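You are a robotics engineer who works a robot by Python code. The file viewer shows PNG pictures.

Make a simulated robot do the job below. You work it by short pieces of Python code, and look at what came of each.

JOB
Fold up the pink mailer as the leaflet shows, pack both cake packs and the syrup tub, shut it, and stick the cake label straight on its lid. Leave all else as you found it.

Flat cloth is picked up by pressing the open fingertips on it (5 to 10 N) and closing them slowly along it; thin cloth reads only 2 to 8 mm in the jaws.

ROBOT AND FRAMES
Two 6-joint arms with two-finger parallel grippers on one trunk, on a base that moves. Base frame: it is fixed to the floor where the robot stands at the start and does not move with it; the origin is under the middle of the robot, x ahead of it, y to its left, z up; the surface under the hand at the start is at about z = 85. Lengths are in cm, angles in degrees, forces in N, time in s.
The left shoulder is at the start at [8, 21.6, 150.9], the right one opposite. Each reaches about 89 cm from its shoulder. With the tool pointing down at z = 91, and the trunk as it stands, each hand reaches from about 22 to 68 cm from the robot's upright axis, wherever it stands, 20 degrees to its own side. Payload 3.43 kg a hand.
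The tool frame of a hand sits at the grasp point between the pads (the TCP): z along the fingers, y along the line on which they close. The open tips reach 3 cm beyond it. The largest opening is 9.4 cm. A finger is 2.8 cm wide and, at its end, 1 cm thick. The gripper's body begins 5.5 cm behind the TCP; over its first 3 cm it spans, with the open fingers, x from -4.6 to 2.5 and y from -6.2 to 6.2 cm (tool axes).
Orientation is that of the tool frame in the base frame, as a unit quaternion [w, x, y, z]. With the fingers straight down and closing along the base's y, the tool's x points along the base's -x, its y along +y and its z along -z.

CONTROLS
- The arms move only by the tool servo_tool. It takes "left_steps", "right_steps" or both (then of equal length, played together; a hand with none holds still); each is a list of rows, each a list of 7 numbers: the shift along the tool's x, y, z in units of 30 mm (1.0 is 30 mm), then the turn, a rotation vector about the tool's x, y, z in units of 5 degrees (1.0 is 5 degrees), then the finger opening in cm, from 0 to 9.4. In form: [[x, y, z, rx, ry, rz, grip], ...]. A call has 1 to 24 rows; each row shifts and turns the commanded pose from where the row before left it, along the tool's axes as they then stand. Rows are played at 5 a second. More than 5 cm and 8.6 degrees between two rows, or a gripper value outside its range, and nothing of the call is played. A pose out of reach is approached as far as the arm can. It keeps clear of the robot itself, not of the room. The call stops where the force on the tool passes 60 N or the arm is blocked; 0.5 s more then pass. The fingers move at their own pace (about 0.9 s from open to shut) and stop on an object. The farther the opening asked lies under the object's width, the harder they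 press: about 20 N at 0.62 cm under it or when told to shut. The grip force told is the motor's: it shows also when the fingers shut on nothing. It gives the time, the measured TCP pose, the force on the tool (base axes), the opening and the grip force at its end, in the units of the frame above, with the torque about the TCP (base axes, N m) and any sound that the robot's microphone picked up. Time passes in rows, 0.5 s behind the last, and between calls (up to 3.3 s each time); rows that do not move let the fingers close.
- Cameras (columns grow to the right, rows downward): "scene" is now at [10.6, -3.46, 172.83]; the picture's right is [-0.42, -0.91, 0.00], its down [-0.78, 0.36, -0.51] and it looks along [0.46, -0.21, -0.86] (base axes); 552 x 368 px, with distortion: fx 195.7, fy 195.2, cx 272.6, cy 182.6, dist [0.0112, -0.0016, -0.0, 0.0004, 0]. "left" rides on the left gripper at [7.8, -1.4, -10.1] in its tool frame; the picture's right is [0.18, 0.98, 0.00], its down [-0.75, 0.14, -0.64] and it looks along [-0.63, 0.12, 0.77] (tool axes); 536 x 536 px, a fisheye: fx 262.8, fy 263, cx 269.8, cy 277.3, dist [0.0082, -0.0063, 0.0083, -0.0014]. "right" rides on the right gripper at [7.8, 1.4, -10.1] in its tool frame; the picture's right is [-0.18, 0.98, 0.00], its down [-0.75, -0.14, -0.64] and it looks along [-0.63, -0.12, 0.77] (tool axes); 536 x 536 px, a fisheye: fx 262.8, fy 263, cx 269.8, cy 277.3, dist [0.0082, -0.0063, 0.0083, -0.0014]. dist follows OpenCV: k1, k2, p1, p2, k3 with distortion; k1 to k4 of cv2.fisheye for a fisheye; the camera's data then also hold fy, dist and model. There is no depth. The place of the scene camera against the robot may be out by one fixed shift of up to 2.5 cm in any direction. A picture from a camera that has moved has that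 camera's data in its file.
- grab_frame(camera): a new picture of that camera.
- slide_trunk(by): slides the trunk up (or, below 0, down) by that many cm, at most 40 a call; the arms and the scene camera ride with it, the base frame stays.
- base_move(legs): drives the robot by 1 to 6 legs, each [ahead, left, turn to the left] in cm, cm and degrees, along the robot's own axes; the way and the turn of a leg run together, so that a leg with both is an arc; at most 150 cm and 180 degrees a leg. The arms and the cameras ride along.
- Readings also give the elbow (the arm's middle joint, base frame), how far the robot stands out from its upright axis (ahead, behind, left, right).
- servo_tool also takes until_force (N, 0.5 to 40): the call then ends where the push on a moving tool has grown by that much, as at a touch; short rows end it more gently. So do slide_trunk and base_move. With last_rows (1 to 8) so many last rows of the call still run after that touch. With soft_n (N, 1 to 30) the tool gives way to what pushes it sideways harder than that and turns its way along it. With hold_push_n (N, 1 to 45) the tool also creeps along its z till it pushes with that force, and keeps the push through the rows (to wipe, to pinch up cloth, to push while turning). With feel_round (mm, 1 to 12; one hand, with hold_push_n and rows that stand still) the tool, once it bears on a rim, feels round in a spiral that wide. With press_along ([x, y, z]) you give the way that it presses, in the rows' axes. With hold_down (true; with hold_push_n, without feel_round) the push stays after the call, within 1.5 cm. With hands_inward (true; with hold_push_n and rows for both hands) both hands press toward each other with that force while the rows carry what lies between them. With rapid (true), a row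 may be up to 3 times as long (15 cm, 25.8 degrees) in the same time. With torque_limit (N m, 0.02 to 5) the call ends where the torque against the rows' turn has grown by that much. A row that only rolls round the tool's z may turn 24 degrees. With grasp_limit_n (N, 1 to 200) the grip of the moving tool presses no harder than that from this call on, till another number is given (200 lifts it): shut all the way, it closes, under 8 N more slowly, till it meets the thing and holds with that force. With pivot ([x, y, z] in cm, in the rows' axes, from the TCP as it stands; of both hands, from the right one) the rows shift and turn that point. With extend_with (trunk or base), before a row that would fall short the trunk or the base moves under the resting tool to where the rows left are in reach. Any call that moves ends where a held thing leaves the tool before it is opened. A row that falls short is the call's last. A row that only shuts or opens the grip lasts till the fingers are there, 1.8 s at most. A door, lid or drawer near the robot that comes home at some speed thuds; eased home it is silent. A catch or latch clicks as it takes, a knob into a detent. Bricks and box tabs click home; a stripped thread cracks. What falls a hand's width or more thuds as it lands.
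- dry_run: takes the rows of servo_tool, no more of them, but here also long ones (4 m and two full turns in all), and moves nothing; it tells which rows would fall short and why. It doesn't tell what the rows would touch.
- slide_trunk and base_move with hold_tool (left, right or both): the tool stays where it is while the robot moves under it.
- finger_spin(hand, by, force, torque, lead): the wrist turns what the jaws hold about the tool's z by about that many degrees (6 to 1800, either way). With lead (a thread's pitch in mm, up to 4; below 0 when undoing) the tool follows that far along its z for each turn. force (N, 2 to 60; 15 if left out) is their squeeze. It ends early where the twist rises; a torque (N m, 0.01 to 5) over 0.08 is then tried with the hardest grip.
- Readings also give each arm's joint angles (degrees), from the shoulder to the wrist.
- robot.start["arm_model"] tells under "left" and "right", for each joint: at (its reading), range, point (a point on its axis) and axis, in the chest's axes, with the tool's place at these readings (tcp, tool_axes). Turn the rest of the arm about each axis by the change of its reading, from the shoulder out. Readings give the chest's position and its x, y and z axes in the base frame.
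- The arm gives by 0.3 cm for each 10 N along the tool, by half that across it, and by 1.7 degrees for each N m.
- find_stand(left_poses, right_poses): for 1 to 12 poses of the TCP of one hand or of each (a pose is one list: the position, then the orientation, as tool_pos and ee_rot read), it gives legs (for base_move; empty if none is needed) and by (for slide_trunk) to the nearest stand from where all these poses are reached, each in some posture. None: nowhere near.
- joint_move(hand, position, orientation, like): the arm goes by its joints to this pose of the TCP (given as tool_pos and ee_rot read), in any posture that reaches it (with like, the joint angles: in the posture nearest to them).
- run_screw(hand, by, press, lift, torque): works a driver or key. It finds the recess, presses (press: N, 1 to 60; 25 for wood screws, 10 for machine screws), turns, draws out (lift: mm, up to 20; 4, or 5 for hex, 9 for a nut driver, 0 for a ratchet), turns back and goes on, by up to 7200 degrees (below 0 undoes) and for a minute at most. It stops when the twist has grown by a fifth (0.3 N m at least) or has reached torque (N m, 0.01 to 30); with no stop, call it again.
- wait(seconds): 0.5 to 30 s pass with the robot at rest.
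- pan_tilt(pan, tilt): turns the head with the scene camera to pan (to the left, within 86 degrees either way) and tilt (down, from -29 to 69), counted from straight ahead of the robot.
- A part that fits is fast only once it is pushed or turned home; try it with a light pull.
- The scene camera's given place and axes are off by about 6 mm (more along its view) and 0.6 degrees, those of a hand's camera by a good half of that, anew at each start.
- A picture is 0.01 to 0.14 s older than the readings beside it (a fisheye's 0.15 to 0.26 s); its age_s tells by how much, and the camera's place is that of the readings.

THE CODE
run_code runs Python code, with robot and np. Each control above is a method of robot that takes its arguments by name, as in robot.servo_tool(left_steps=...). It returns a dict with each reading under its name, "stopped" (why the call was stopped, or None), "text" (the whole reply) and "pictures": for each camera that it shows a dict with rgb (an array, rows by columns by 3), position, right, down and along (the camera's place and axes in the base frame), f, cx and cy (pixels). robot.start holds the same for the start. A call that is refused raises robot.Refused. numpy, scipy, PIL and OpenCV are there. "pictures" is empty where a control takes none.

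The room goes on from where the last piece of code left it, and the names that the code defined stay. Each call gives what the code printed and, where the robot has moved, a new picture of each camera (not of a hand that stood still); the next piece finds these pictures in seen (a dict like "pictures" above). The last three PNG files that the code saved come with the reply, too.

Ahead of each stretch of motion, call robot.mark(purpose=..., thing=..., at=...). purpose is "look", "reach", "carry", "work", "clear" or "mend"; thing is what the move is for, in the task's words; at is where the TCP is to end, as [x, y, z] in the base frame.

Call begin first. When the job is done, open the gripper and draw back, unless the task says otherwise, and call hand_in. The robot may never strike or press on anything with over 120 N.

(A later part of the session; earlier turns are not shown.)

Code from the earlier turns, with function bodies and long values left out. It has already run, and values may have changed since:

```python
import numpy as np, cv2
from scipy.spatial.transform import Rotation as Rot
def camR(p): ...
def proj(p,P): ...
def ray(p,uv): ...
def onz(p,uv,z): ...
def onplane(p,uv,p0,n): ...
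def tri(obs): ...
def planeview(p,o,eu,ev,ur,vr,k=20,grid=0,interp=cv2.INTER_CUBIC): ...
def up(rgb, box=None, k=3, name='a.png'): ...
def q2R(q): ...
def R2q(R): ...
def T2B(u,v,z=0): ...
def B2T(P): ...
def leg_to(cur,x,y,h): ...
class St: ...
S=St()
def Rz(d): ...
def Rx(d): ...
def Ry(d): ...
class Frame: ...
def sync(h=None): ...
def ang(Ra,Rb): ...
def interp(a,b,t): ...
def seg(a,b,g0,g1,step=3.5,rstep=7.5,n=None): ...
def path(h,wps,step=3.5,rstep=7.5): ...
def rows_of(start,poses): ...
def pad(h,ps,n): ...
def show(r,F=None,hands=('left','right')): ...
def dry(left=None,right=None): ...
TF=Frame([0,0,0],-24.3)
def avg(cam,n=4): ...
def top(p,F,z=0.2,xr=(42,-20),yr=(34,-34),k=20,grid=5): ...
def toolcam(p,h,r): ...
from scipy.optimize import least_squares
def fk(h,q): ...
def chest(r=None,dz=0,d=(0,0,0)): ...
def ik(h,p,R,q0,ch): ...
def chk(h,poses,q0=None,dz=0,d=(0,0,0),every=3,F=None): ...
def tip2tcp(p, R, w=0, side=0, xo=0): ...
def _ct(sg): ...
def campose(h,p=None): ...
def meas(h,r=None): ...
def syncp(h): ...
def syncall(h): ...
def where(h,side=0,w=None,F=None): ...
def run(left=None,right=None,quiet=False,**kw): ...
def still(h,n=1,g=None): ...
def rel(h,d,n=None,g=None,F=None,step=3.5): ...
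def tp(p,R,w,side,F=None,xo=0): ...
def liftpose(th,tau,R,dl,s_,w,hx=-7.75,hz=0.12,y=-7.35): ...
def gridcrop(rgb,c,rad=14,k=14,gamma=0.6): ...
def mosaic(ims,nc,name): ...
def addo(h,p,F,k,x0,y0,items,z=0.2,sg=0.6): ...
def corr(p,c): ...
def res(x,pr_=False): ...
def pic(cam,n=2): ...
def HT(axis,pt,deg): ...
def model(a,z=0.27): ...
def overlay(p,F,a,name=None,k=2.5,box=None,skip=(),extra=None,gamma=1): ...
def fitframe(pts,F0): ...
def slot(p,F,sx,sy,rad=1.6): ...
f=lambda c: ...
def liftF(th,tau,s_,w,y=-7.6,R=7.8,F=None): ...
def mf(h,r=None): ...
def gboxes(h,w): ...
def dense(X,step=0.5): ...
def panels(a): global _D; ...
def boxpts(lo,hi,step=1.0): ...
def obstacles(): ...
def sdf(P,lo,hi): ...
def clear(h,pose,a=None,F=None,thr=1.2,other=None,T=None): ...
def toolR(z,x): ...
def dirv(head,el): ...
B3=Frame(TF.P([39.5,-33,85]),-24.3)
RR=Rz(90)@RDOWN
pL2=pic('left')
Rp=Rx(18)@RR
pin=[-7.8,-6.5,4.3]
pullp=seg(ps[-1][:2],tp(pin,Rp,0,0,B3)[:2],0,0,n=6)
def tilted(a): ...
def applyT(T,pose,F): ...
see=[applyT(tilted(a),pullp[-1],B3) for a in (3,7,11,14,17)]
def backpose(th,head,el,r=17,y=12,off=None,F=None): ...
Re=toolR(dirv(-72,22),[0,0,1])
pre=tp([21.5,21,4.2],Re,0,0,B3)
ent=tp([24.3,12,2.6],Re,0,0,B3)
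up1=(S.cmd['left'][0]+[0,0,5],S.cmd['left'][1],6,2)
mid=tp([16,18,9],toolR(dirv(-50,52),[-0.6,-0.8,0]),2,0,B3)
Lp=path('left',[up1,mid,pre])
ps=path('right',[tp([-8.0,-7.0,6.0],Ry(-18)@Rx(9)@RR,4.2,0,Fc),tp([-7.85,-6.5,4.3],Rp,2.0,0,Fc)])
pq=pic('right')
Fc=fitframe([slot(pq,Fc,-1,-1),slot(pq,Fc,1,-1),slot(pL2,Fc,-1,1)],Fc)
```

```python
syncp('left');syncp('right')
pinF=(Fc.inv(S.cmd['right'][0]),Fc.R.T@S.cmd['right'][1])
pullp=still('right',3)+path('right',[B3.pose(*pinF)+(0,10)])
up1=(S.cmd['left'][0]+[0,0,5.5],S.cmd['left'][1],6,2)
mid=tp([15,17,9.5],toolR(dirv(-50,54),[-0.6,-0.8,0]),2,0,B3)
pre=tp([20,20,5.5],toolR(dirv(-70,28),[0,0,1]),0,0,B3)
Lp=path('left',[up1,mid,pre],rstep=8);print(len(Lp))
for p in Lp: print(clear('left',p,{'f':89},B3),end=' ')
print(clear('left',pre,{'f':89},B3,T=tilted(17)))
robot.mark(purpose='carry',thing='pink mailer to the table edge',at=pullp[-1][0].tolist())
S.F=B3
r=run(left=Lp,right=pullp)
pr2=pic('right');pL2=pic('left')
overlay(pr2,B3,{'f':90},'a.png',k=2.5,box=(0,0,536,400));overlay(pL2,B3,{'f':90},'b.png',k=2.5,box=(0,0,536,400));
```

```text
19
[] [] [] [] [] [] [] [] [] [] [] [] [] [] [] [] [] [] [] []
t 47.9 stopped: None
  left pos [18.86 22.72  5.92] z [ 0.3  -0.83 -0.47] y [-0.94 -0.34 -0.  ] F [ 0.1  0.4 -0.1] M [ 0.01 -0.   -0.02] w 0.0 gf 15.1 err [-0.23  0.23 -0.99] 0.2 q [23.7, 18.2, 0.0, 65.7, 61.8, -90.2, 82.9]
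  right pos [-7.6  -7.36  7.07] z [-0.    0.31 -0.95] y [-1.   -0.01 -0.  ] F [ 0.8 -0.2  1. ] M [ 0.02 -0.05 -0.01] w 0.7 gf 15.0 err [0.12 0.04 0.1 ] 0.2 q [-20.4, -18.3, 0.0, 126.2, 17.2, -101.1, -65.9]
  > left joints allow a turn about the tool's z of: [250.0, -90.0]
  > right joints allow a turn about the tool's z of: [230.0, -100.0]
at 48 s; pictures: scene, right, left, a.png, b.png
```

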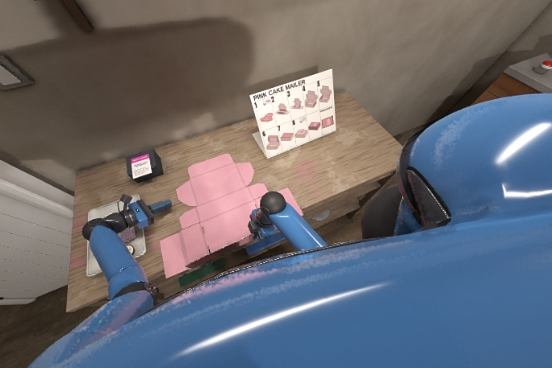

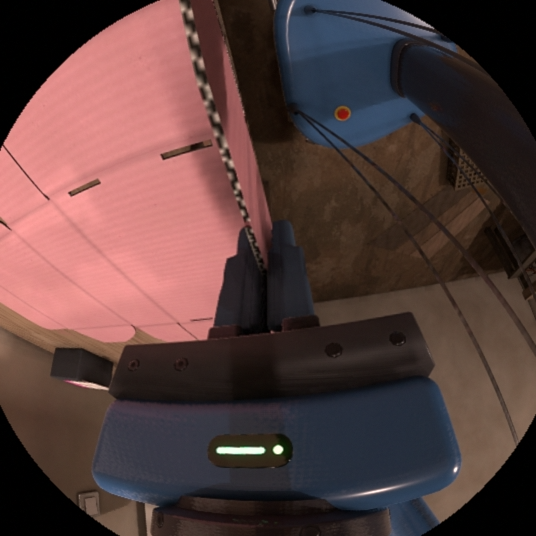

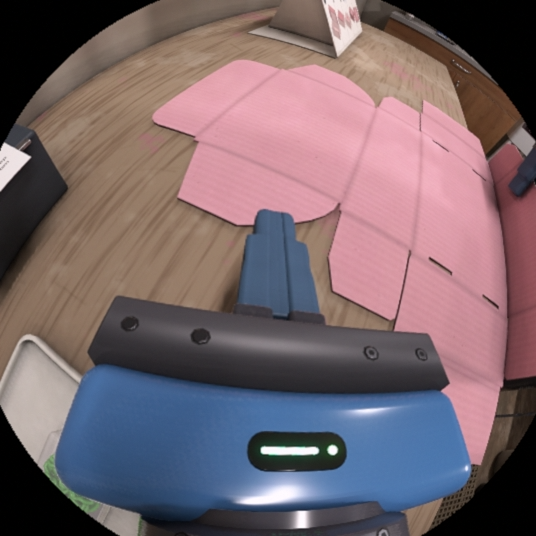

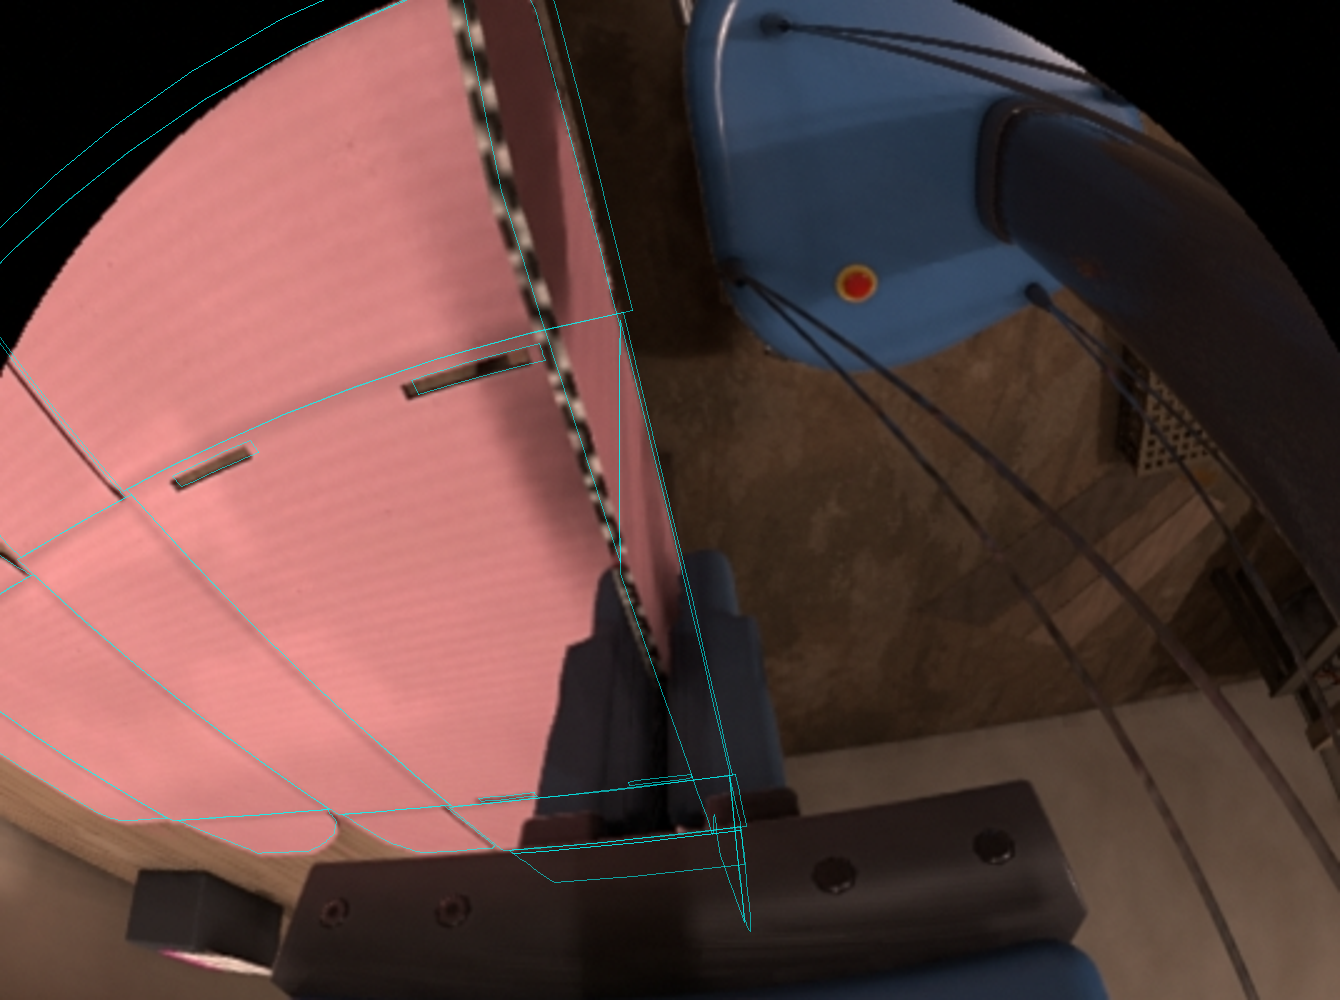

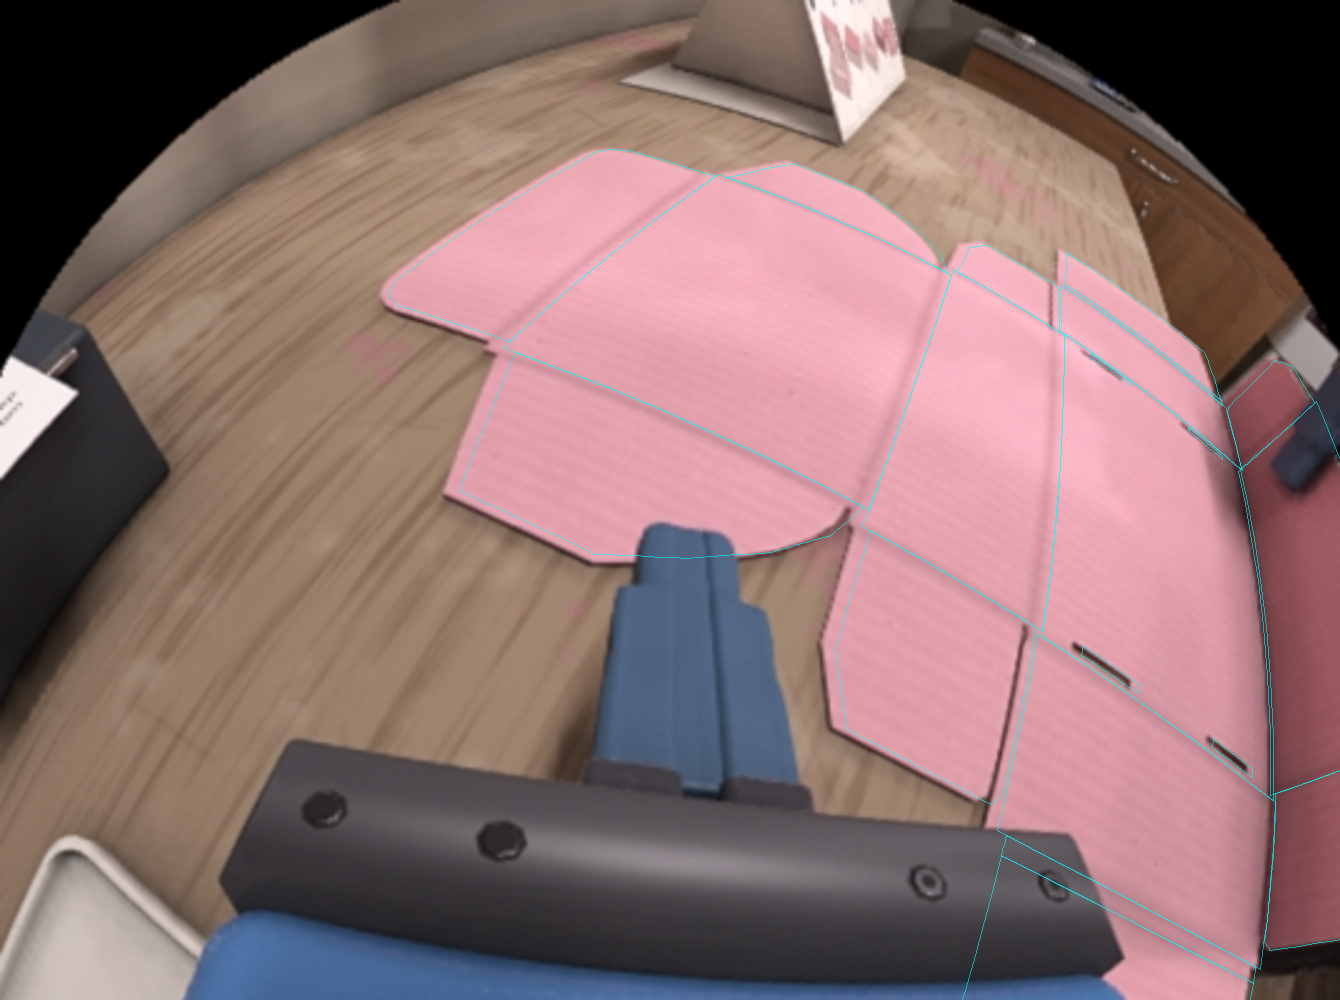

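```python
def tilted(a): return HT([0,-1,0],[35.55-39.5,0,0],a)
flatR=S.cmd['right']+(0,)
see=[applyT(tilted(a),flatR,B3) for a in (2,5,8,11,14,17)]
robot.mark(purpose='work',thing='tip the pink mailer to raise its lid side',at=see[-1][0].tolist())
r=run(right=see+see[-1:]*2)
print(mf('right'))
class TFrame(Frame):
    def __init__(s,F,T): s.o=F.P(T[:3,3]);s.R=F.R@T[:3,:3];s.deg=F.deg
Fc=Frame(B3.P([0.35,0.05,0]),B3.deg)
pL2=pic('left')
overlay(pL2,TFrame(Fc,HT([0,-1,0],[-4.3,0,0],17)),{'f':90},'b.png',k=2.5,box=(0,0,536,400));
```

```text
t 49.5 stopped: None
  right pos [-9.5  -7.37  5.9 ] z [ 0.27  0.31 -0.91] y [-0.96 -0.01 -0.29] F [-1.3  1.2  4.6] M [-0.17 -0.    0.02] w 0.7 gf 15.3 err [0.09 0.02 0.34] 0.4 q [-28.9, -30.8, 0.0, 130.5, 8.4, -76.7, -65.1]
  > right joints allow a turn about the tool's z of: [230.0, -100.0]
[-0.64  1.15  3.5 ]
at 50 s; pictures: scene, right, b.png
```

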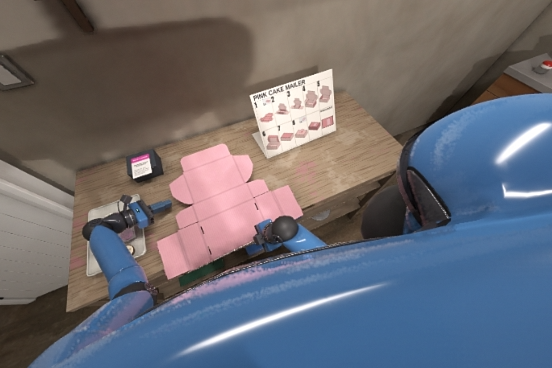

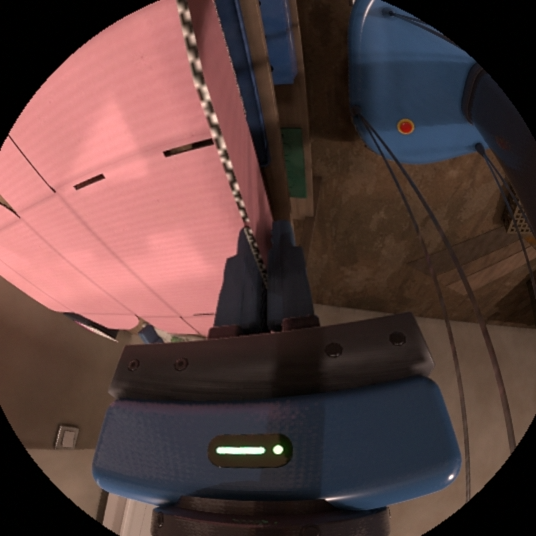

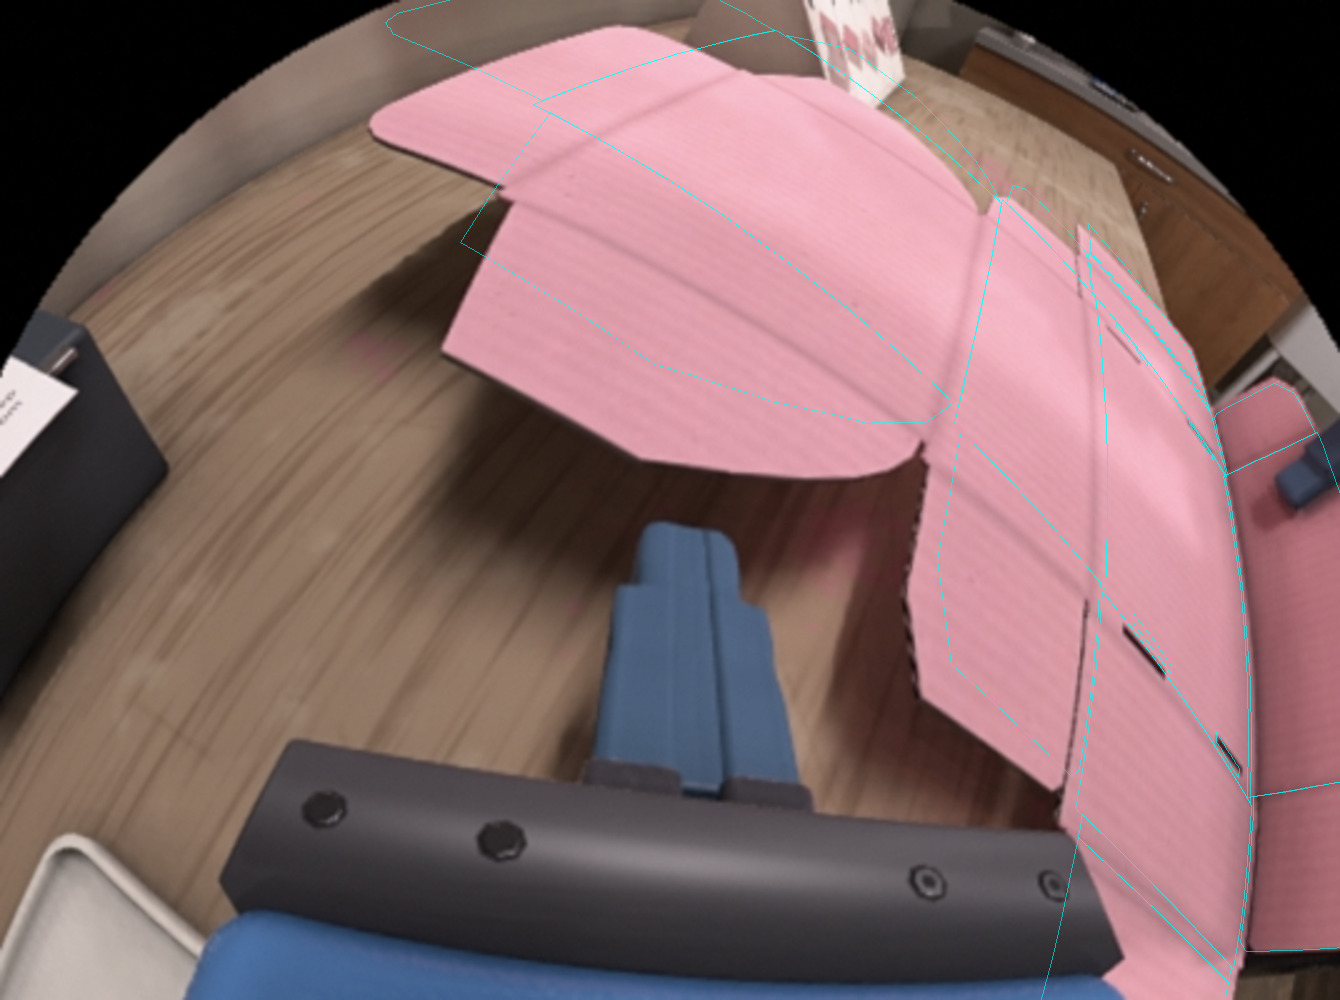

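```python
open('fit.py','w').write('''
def mpt(a,name,xy,z=0.27):
    flat=model({},z)[name];cur=model(a,z)[name];ca,cb=flat.mean(0),cur.mean(0)
    R=Rot.align_vectors(cur-cb,flat-ca)[0].as_matrix();return (np.array([xy[0],xy[1],z])-ca)@R.T+cb
def fitall(obs,F0,a0,free,prior=None):
    """obs: (pic,uv,panel,xy[,z]); free: names among hinge keys and x,y,yaw,tilt"""
    def mk(v):
        a=dict(a0);a.update(dict(zip(free,v)));F=Frame(F0.P([a.get('x',0),a.get('y',0),0]),F0.deg+a.get('yaw',0));Ff=F
        if a.get('tilt',0): F=TFrame(F,HT([0,-1,0],[35.55-TF.inv(F.o)[0],0,0],a['tilt']))
        return a,F,Ff
    v0=np.array([a0.get(k,0.) for k in free],float)
    def f(v):
        a,F,_=mk(v)
        return np.r_[np.concatenate([proj(o[0],F.P(mpt(a,*o[2:])))-np.asarray(o[1]) for o in obs]),[(v[i]-v0[i])/(prior or {}).get(k,100) for i,k in enumerate(free)]]
    s=least_squares(f,v0+1e-3,diff_step=None,x_scale=1.0);a,F,Ff=mk(s.x)
    print({k:round(float(a[k]),2) for k in free},'res',s.fun[:2*len(obs)].round(1).tolist())
    for k in ('x','y','yaw','tilt'): a.pop(k,None)
    return a,F,Ff
def px(c,k=2.5,o=(0,0)): return np.array(c,float)/k+o-0.5
''')
exec(open('fit.py').read())
ob=[(pL2,px((443,347)),'dL',(28.1,17.9)),(pL2,px((640,458)),'dL',(23,17.9)),(pL2,px((499,187)),'lid',(31,10.8)),(pL2,px((920,440)),'lid',(15.9,11.05)),(pL2,px((922,695)),'ebL',(13.9,19.4)),(pL2,px((1087,600)),'base',(8.07,12.1)),(pL2,px((1144,651)),'base',(4.18,11.65)),(pL2,px((1228,755)),'base',(-4.18,11.65)),(pL2,px((1124,345)),'base',(4.18,-11.65)),(pL2,px((820,78)),'dR',(28.1,-17.9))]
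a,Ft,_=fitall(ob,Fc,{'f':90,'tilt':15},['x','y','yaw','tilt','b','lid','dL','ebL'],{'x':0.3,'y':0.3,'yaw':0.5})
for xy in [(20.5,16.6),(23,17.9),(28.1,17.9),(30.4,11.05),(25,11.05)]: print(xy,B3.inv(Ft.P(mpt(a,'dL',xy,0))).round(2))
print(where('left'))
```

```text
{'x': 0.03, 'y': -0.17, 'yaw': 1.72, 'tilt': 12.97, 'b': -3.02, 'lid': 2.77, 'dL': -0.36, 'ebL': 0.45} res [0.7, 0.5, -5.0, -3.2, 4.3, 0.4, 0.8, 1.3, 0.7, 1.3, 0.5, 0.8, 0.9, 0.4, 1.7, -0.8, -1.5, 0.1, -1.3, 0.4]
(20.5, 16.6) [19.83 17.07  5.11]
(23, 17.9) [22.23 18.44  5.65]
(28.1, 17.9) [27.2  18.59  6.78]
(30.4, 11.05) [29.64 11.81  7.32]
(25, 11.05) [24.38 11.65  6.14]
[19.77 20.26  4.56]
at 50 s; pictures: none, as the robot has not moved
```

```python
syncp('left')
Lp=path('left',[tp([22.7,19.3,3.1],toolR(dirv(-71,25),[0,0,1]),0,0,B3),tp([25.0,12.5,2.25],toolR(dirv(-72,22),[0,0,1]),0,0,B3)],step=2.0)
for p in Lp: print(clear('left',p,a,Ft,thr=1.0))
chk('left',Lp)
robot.mark(purpose='reach',thing='under the lid of the pink mailer',at=Lp[-1][0].tolist())
r=run(left=Lp+Lp[-1:]*2)
print(mf('left'),mf('right'),where('left'))
```

```text
['packs:body2 1.0']
['packs:body2 0.2']
['packs:body2 0.9', 'dL:f+ 0.6']
['dL:f+u 0.1']
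['dL:f+u -0.3']
['table:f- 1.0', 'dL:f+u -0.7', 'dL:body 1.0']
0 [ 23.  22.  58.  63. -88.  79.] e0.00 mg27 dq8 elb [-14.  28.  24.] wr [14. 40. 14.] 
3 [ 18.  28.  44.  68. -82.  73.] e0.00 mg33 dq2 elb [-11.  27.  25.] wr [17. 36. 12.] 
5 [ 14.  30.  38.  71. -78.  71.] e0.00 mg36 dq3 elb [-9. 26. 26.] wr [18. 33. 11.] 
t 51.2 stopped: None
  left pos [24.05 14.9   3.08] z [ 0.29 -0.88 -0.38] y [-0.95 -0.31 -0.  ] F [ 0.2 -0.2  0.5] M [ 0.01 -0.02 -0.05] w 0.0 gf 15.3 err [-0.09 -0.25 -0.29] 0.3 q [13.9, 28.9, 0.0, 39.9, 70.4, -78.4, 71.5]
  > left joints allow a turn about the tool's z of: [240.0, -100.0]
[ 0.33 -0.22 -0.11] [-0.45  0.38  2.58] [24.75 12.13  2.05]
at 51 s; pictures: scene, left
```

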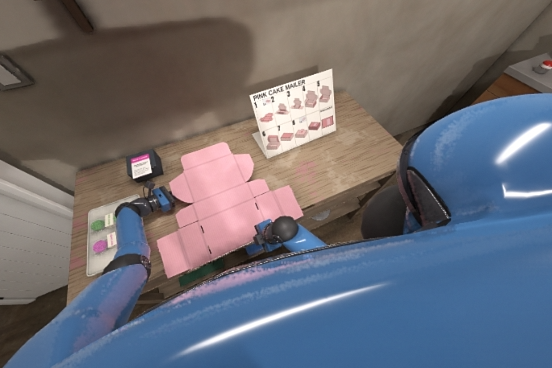

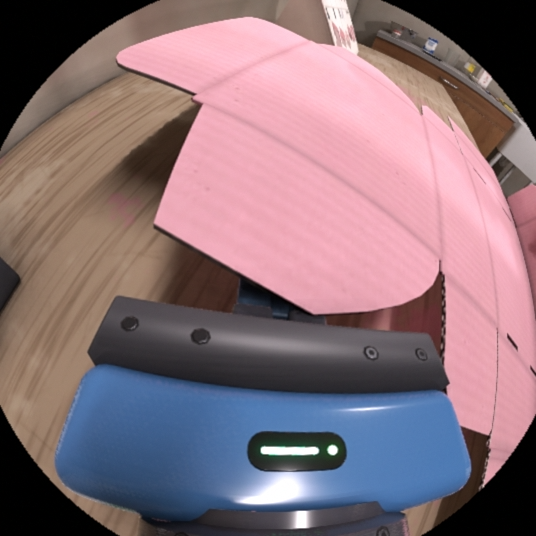

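```python
syncp('right')
p0,R0_=S.cmd['right']
Rh_=Rx(10)@RR
ps=still('right',1,2.6)+path('right',[(p0-5.2*R0_[:,2],R0_,3.5,2),tp([-3.5,-1.5,10.0],Ry(-6)@Rx(13)@RR,5,0,B3),tp([0.3,3,6.5],Rh_,5,0,B3),tp([0.4,3.5,2.6],Rh_,5,0,B3)])
for p in ps: print(clear('right',p,a,Ft,thr=1.0,other=S.cmd['left']+(0,)))
chk('right',ps)
robot.mark(purpose='reach',thing='floor panel of the pink mailer',at=ps[-1][0].tolist())
r=run(right=ps,grasp_limit_n=200)
print(where('right'))
pr2=pic('right');overlay(pr2,TFrame(Fc,HT([0,-1,0],[-4.3,0,0],10)),{'f':90},'a.png',k=2.5,box=(0,0,536,400));
```

```text
['f:f-u 0.0']
['f:f- 0.5']
['f:f- 0.7']
[]
[]
[]
[]
[]
[]
[]
['base:f- 0.3']
0 [-29. -31. 130.   8. -76. -64.] e0.00 mg17 dq0 elb [-43. -29.  23.] wr [-15. -14.  24.] 
3 [-29. -25. 138.   8. -94. -61.] e0.00 mg9 dq10 elb [-40. -28.  21.] wr [-13. -13.  30.] 
6 [ -33.   -4.  123.    8. -109.  -54.] e0.00 mg6 dq6 elb [-29. -21.  19.] wr [-4. -5. 32.] 
9 [ -35.    3.  108.    8. -105.  -52.] e0.00 mg10 dq4 elb [-25. -19.  20.] wr [ 0. -1. 28.] 
10 [ -35.    3.  105.    8. -101.  -53.] e0.00 mg14 dq4 elb [-25. -19.  20.] wr [ 0. -1. 26.] 
t 54.5 stopped: None
  right pos [0.21 3.1  5.64] z [-0.    0.17 -0.98] y [-1.   -0.01  0.  ] F [ 0.3  0.9 -0.6] M [-0.02 -0.03 -0.02] w 4.99 gf 0.1 err [-0.19  0.12  0.09] 0.4 q [-35.5, 2.7, 0.0, 104.8, 8.4, -101.7, -53.0]
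  > right joints allow a turn about the tool's z of: [220.0, -120.0]
[0.34 3.6  2.63]
at 54 s; pictures: scene, right, a.png
```

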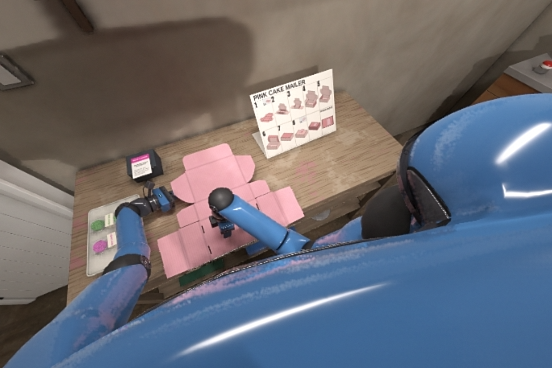

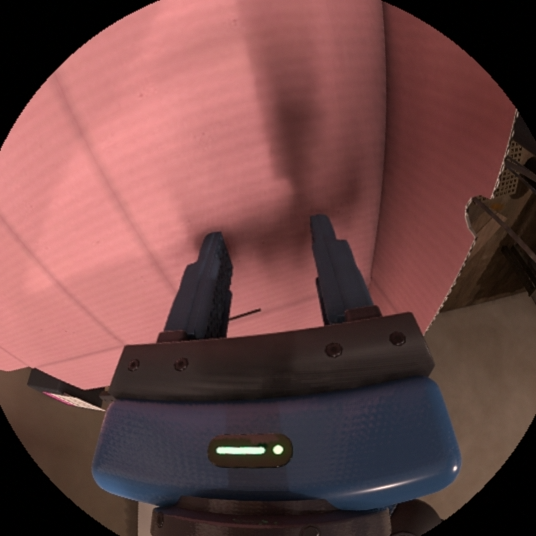

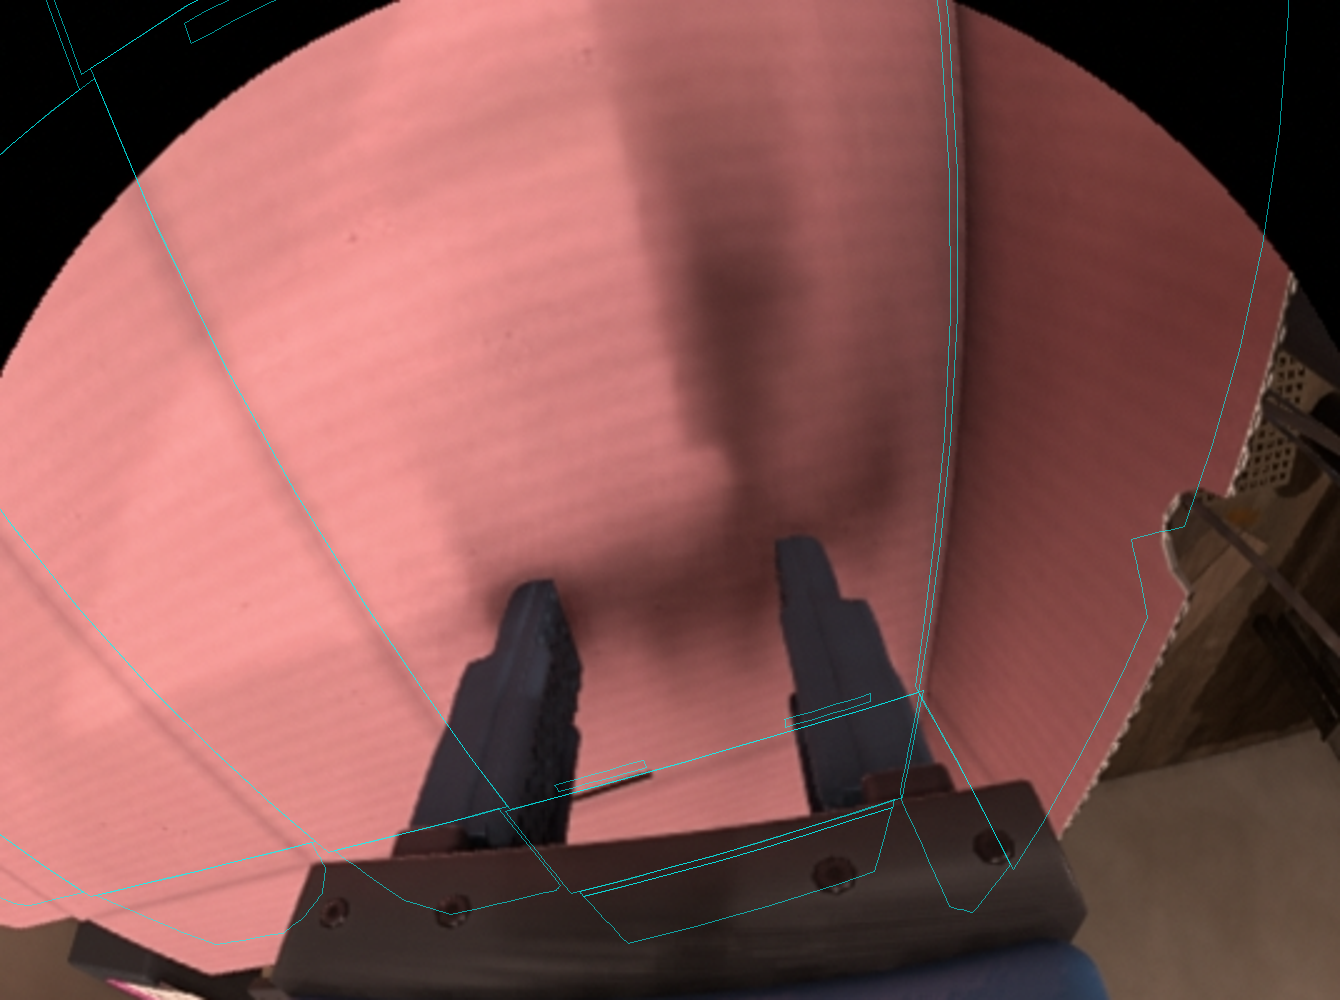

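```python
pL2=pic('left');ps2=pic('scene')
Ft=TFrame(Fc,HT([0,-1,0],[-4.3,0,0],10))
overlay(pL2,Ft,{'f':90},'a.png',k=2.5,box=(0,0,536,500));overlay(ps2,Ft,{'f':90},'b.png',k=7,box=(140,130,320,290));
```

```text
at 54 s; pictures: a.png, b.png
```

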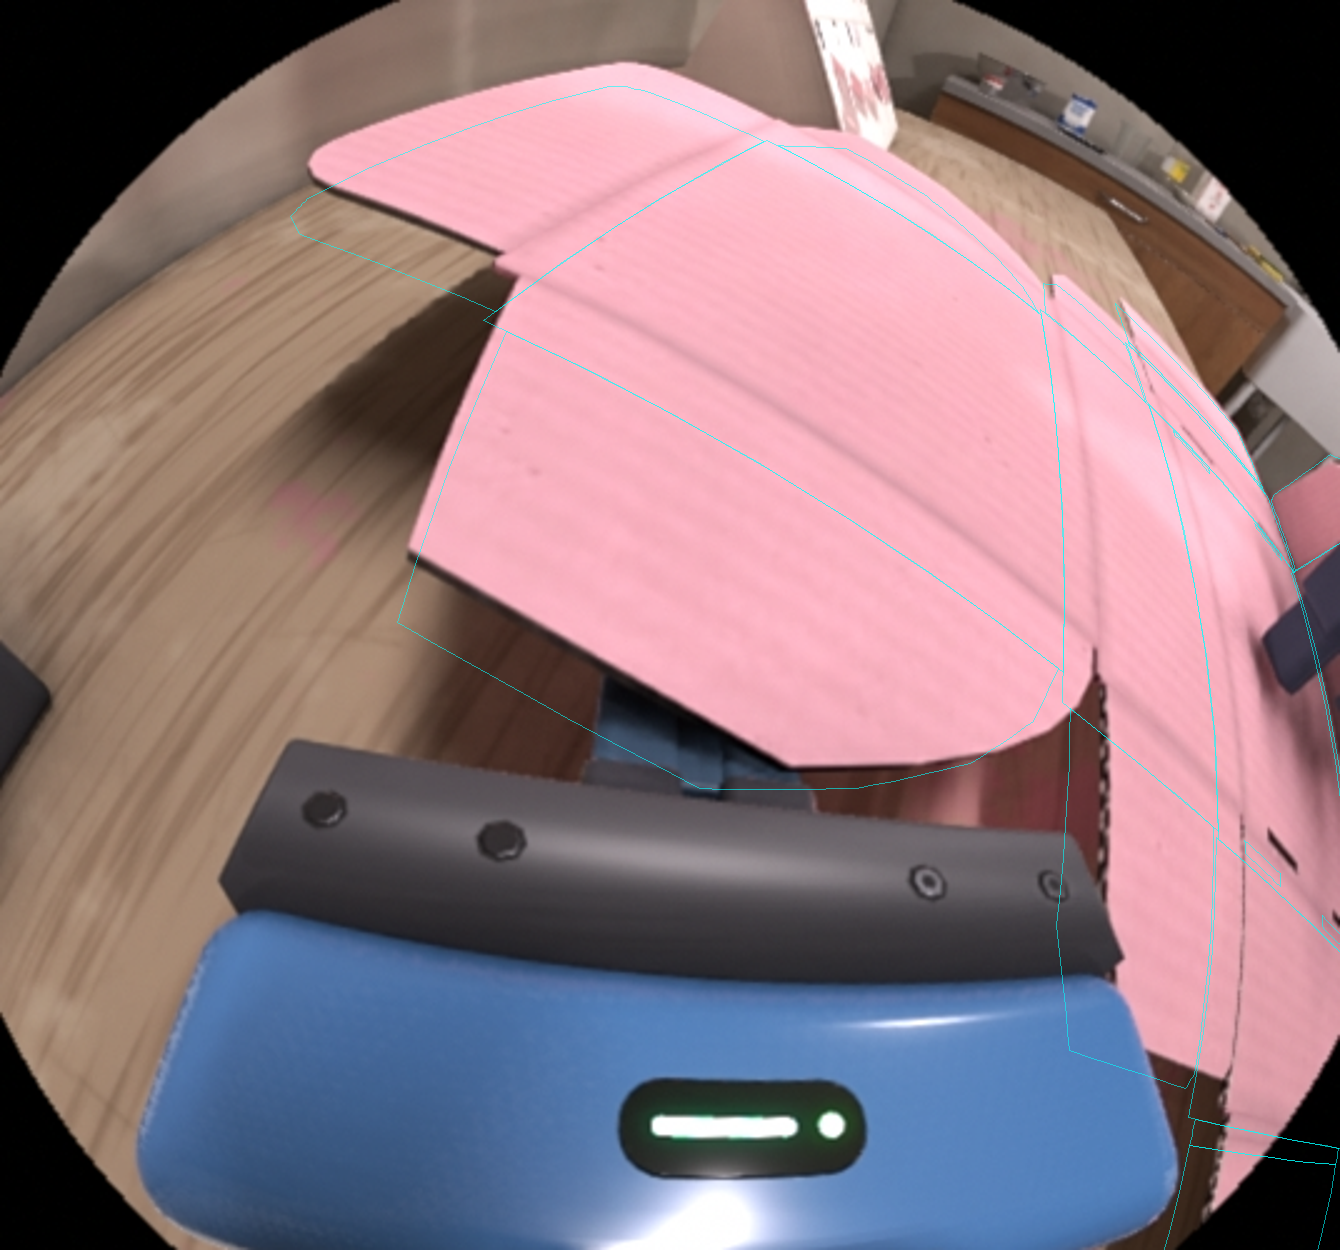

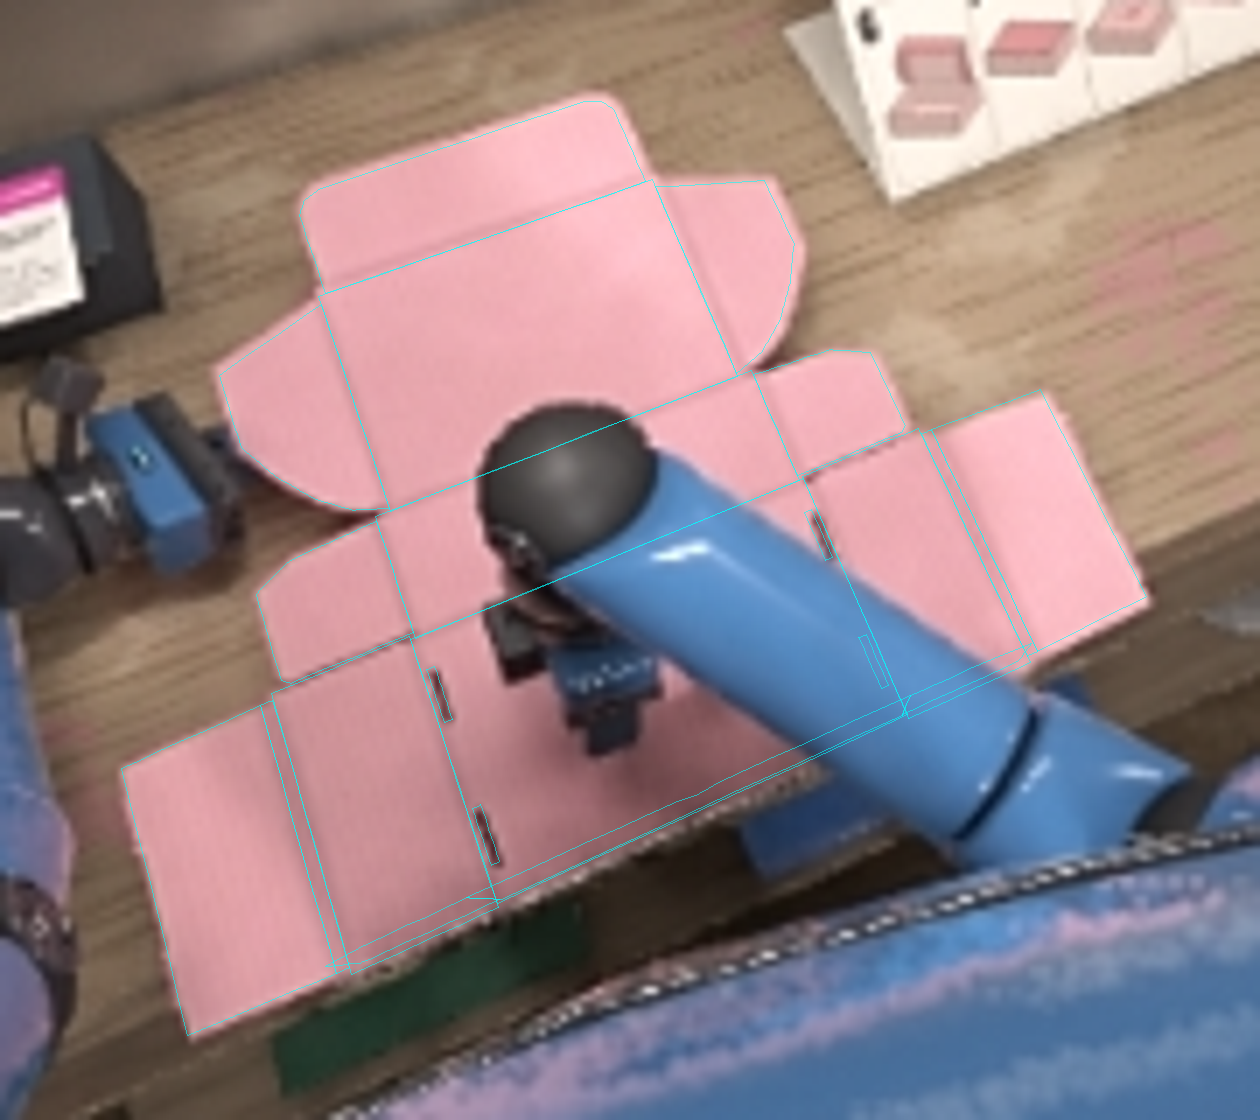

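```python
syncp('right')
ps=path('right',[tp([0.4,3.5,0.45],Rh_,5,0,B3)],step=0.45)
robot.mark(purpose='work',thing='hold down the pink mailer',at=ps[-1][0].tolist())
r=run(right=ps,until_force=14)
r=run(right=still('right',3),hold_push_n=24,hold_down=True)
print(mf('left'),mf('right'),where('right'))
pL2=pic('left');ps2=pic('scene')
overlay(pL2,Fc,{'f':90,'b':17},'a.png',k=2.5,box=(0,0,536,500));overlay(ps2,Fc,{'f':90,'b':17},'b.png',k=7,box=(140,130,320,290));
```

```text
t 55.8 stopped: None
  right pos [0.57 3.06 3.69] z [ 0.    0.17 -0.98] y [-1.   -0.01 -0.  ] F [0.6 1.1 5.4] M [ 0.   -0.2   0.02] w 5.0 gf 0.4 err [0.17 0.08 0.29] 0.5 q [-35.4, 2.3, 0.0, 101.6, 8.2, -97.8, -53.8]
  > right joints allow a turn about the tool's z of: [220.0, -110.0]
t 56.6 stopped: None
  right pos [0.51 3.17 3.56] z [-0.    0.17 -0.99] y [-1.   -0.01 -0.  ] F [-1.  -3.6 24.6] M [-0.31  0.15  0.04] w 5.03 gf 0.6 err [0.11 0.19 0.16] 0.6 q [-35.4, 2.7, 0.0, 100.7, 8.1, -97.6, -53.7]
  > right joints allow a turn about the tool's z of: [220.0, -110.0]
[ 0.04  0.11 -1.8 ] [ 0.68 -2.04 16.01] [0.57 3.55 0.37]
at 57 s; pictures: scene, right, a.png, b.png
```

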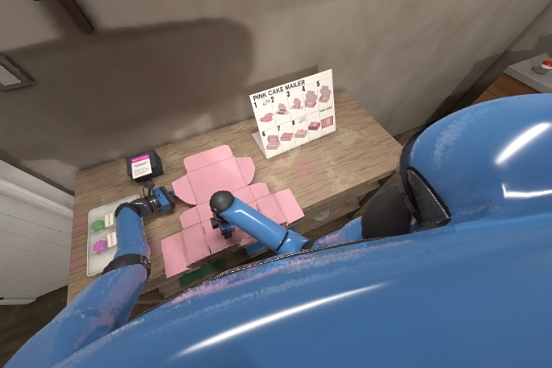

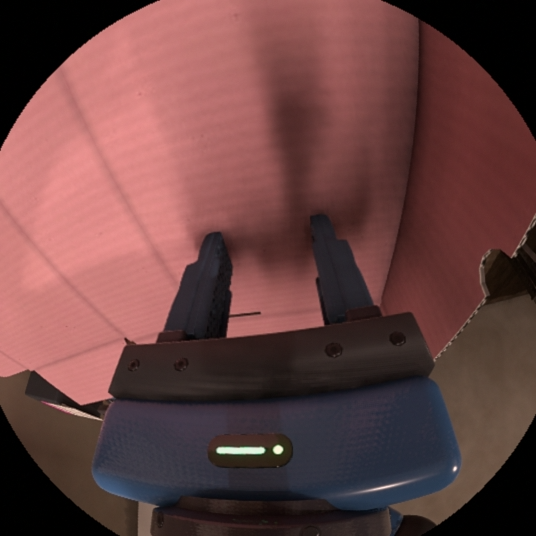

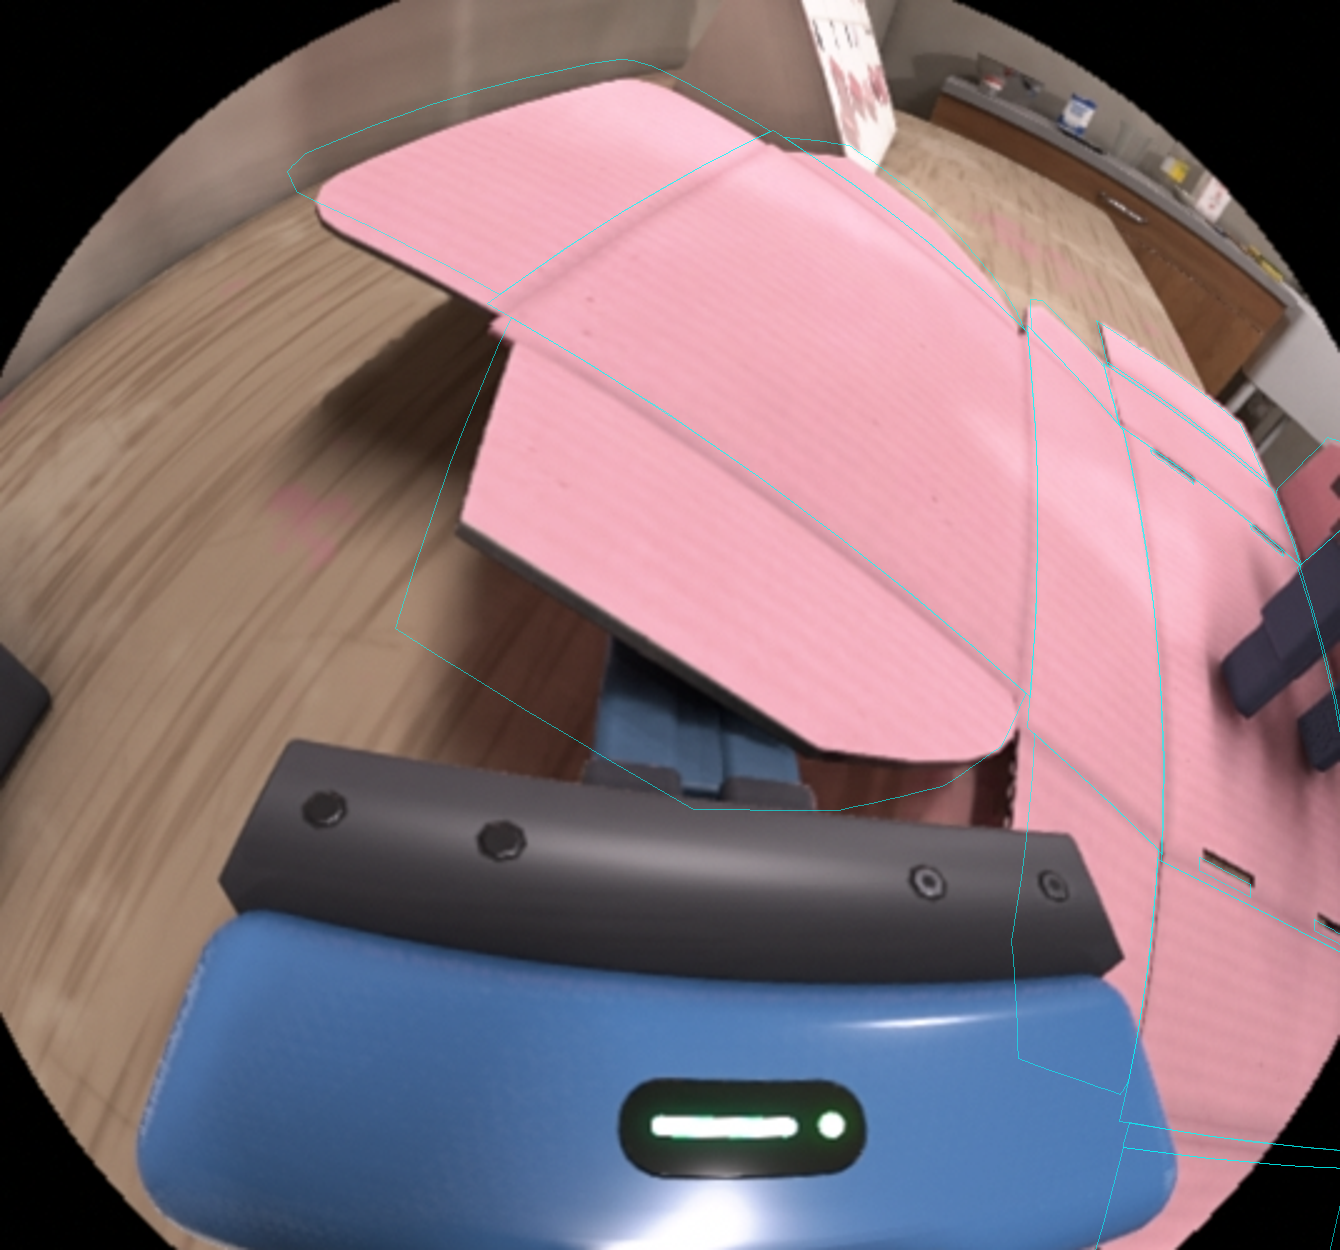

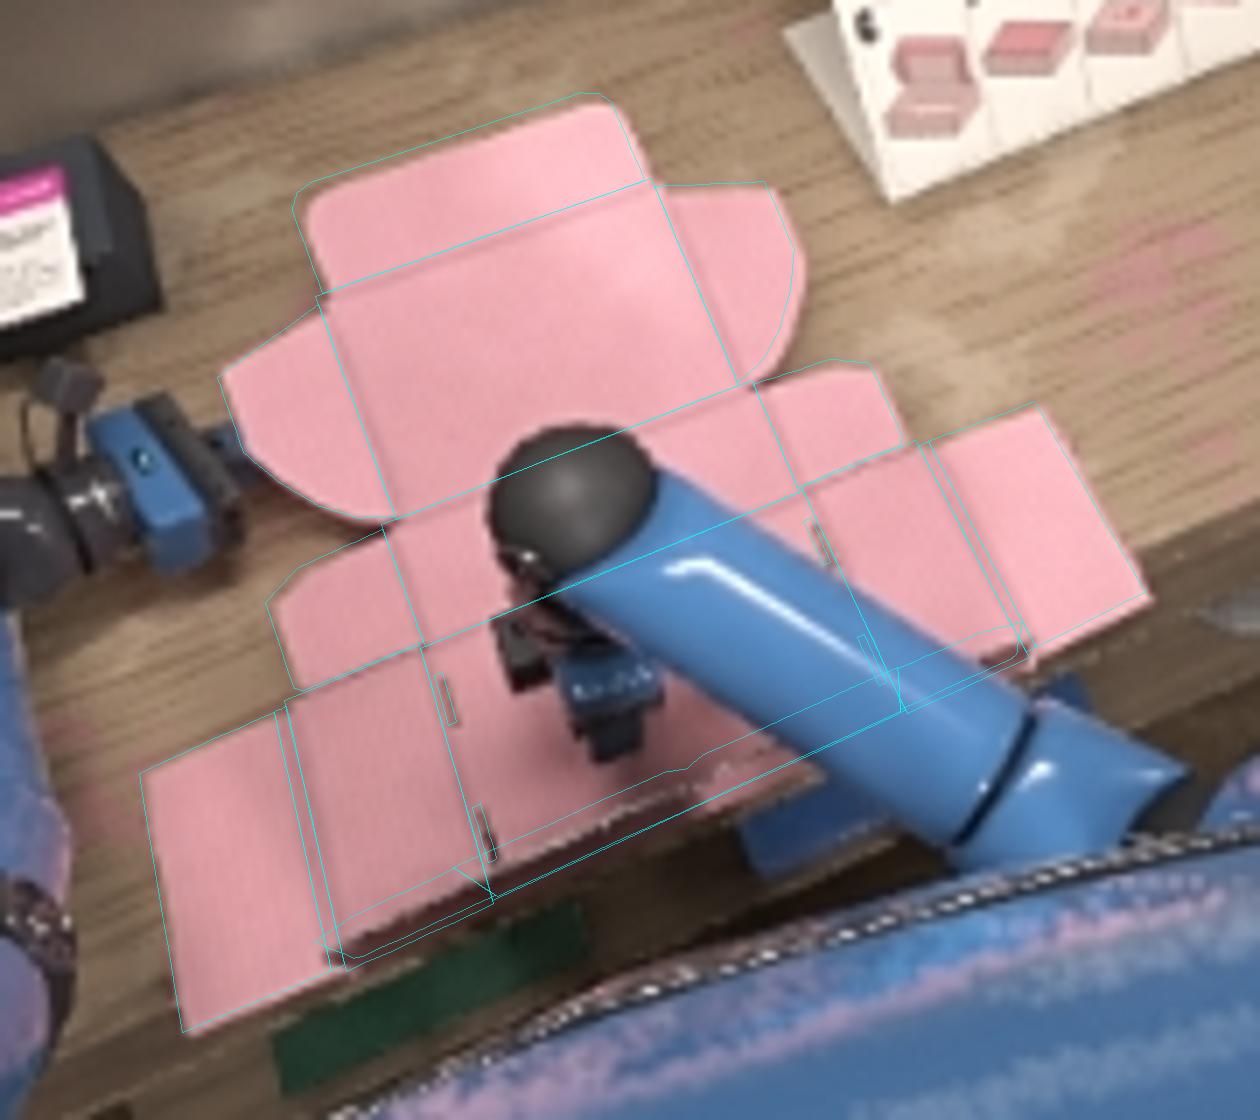

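```python
S.F=Fc
syncp('left')
seq=[(20,-73,21,17),(28,-75,18,17),(37,-77,16,17),(46,-79,16,16.5),(55,-80,17,16),(64,-80,19,15.5),(73,-80,21,15),(82,-80,22,15)]
ps=[backpose(t,h,e,r=r_,y=12.3,F=Fc) for t,h,e,r_ in seq]
for x,p in zip(seq,ps): print(x,clear('left',p,{'f':85,'b':x[0],'dL':10},Fc,other=S.cmd['right']+(5,)),clear('right',S.cmd['right']+(5,),{'f':85,'b':x[0]},Fc,thr=0.6))
ps=path('left',ps)
chk('left',ps);dry(left=ps)
robot.mark(purpose='work',thing='fold up the back wall',at=ps[-1][0].tolist())
r=run(left=ps+ps[-1:]*2)
print(mf('left'),mf('right'),where('left'))
pL2=pic('left');ps2=pic('scene')
overlay(pL2,Fc,{'f':90,'b':80},'a.png',k=2.5,box=(0,0,536,500));overlay(ps2,Fc,{'f':90,'b':80},'b.png',k=7,box=(140,130,320,290));
```

```text
(20, -73, 21, 17) ['lid:f+ 0.4', 'dL:f+u -0.9'] ['table:f- 0.4', 'base:f+ 0.1']
(28, -75, 18, 17) ['lid:f+ 0.4', 'dL:f+u -0.9'] ['table:f- 0.4', 'base:f+ 0.1']
(37, -77, 16, 17) ['lid:f+ 0.5', 'dL:f+u -0.9'] ['table:f- 0.4', 'base:f+ 0.1']
(46, -79, 16, 16.5) ['lid:f+ 0.5', 'dL:f+u -0.9'] ['table:f- 0.4', 'base:f+ 0.1']
(55, -80, 17, 16) ['lid:f+ 0.5', 'dL:f+u -0.9'] ['table:f- 0.4', 'base:f+ 0.1']
(64, -80, 19, 15.5) ['lid:f+ 0.5', 'dL:f+u -0.9'] ['table:f- 0.4', 'base:f+ 0.1']
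(73, -80, 21, 15) ['lid:f+ 0.5', 'dL:f+u -0.8'] ['table:f- 0.4', 'base:f+ 0.1']
(82, -80, 22, 15) ['lid:f+ 0.4', 'dL:f+u -0.7', 'dL:body 1.1'] ['table:f- 0.4', 'base:f+ 0.1']
0 [ 14.  28.  45.  71. -81.  75.] e0.00 mg34 dq5 elb [-11.  26.  26.] wr [18. 33. 13.] 
3 [ 16.  22.  63.  74. -93.  84.] e0.00 mg22 dq8 elb [-14.  26.  24.] wr [16. 34. 17.] 
6 [  17.   10.   90.   70. -100.   97.] e0.00 mg15 dq8 elb [-21.  24.  21.] wr [10. 34. 23.] 
7 [  18.    7.   96.   70. -102.   99.] e0.00 mg13 dq7 elb [-23.  24.  20.] wr [ 7. 34. 24.] 
every row is in reach
t 58.8 stopped: None
  left pos [10.61 15.24 15.85] z [ 0.16 -0.91 -0.37] y [-0.98 -0.17  0.  ] F [1.7 0.8 1. ] M [-0.    0.05  0.  ] w 0.0 gf 14.8 err [-0.    0.21 -0.11] 0.2 q [19.1, 6.2, 0.0, 96.0, 70.0, -102.7, 98.5]
  > left joints allow a turn about the tool's z of: [270.0, -70.0]
[1.08 0.93 0.41] [ 0.39 -3.74 22.53] [11.04 12.55 14.73]
at 59 s; pictures: scene, left, a.png, b.png
```

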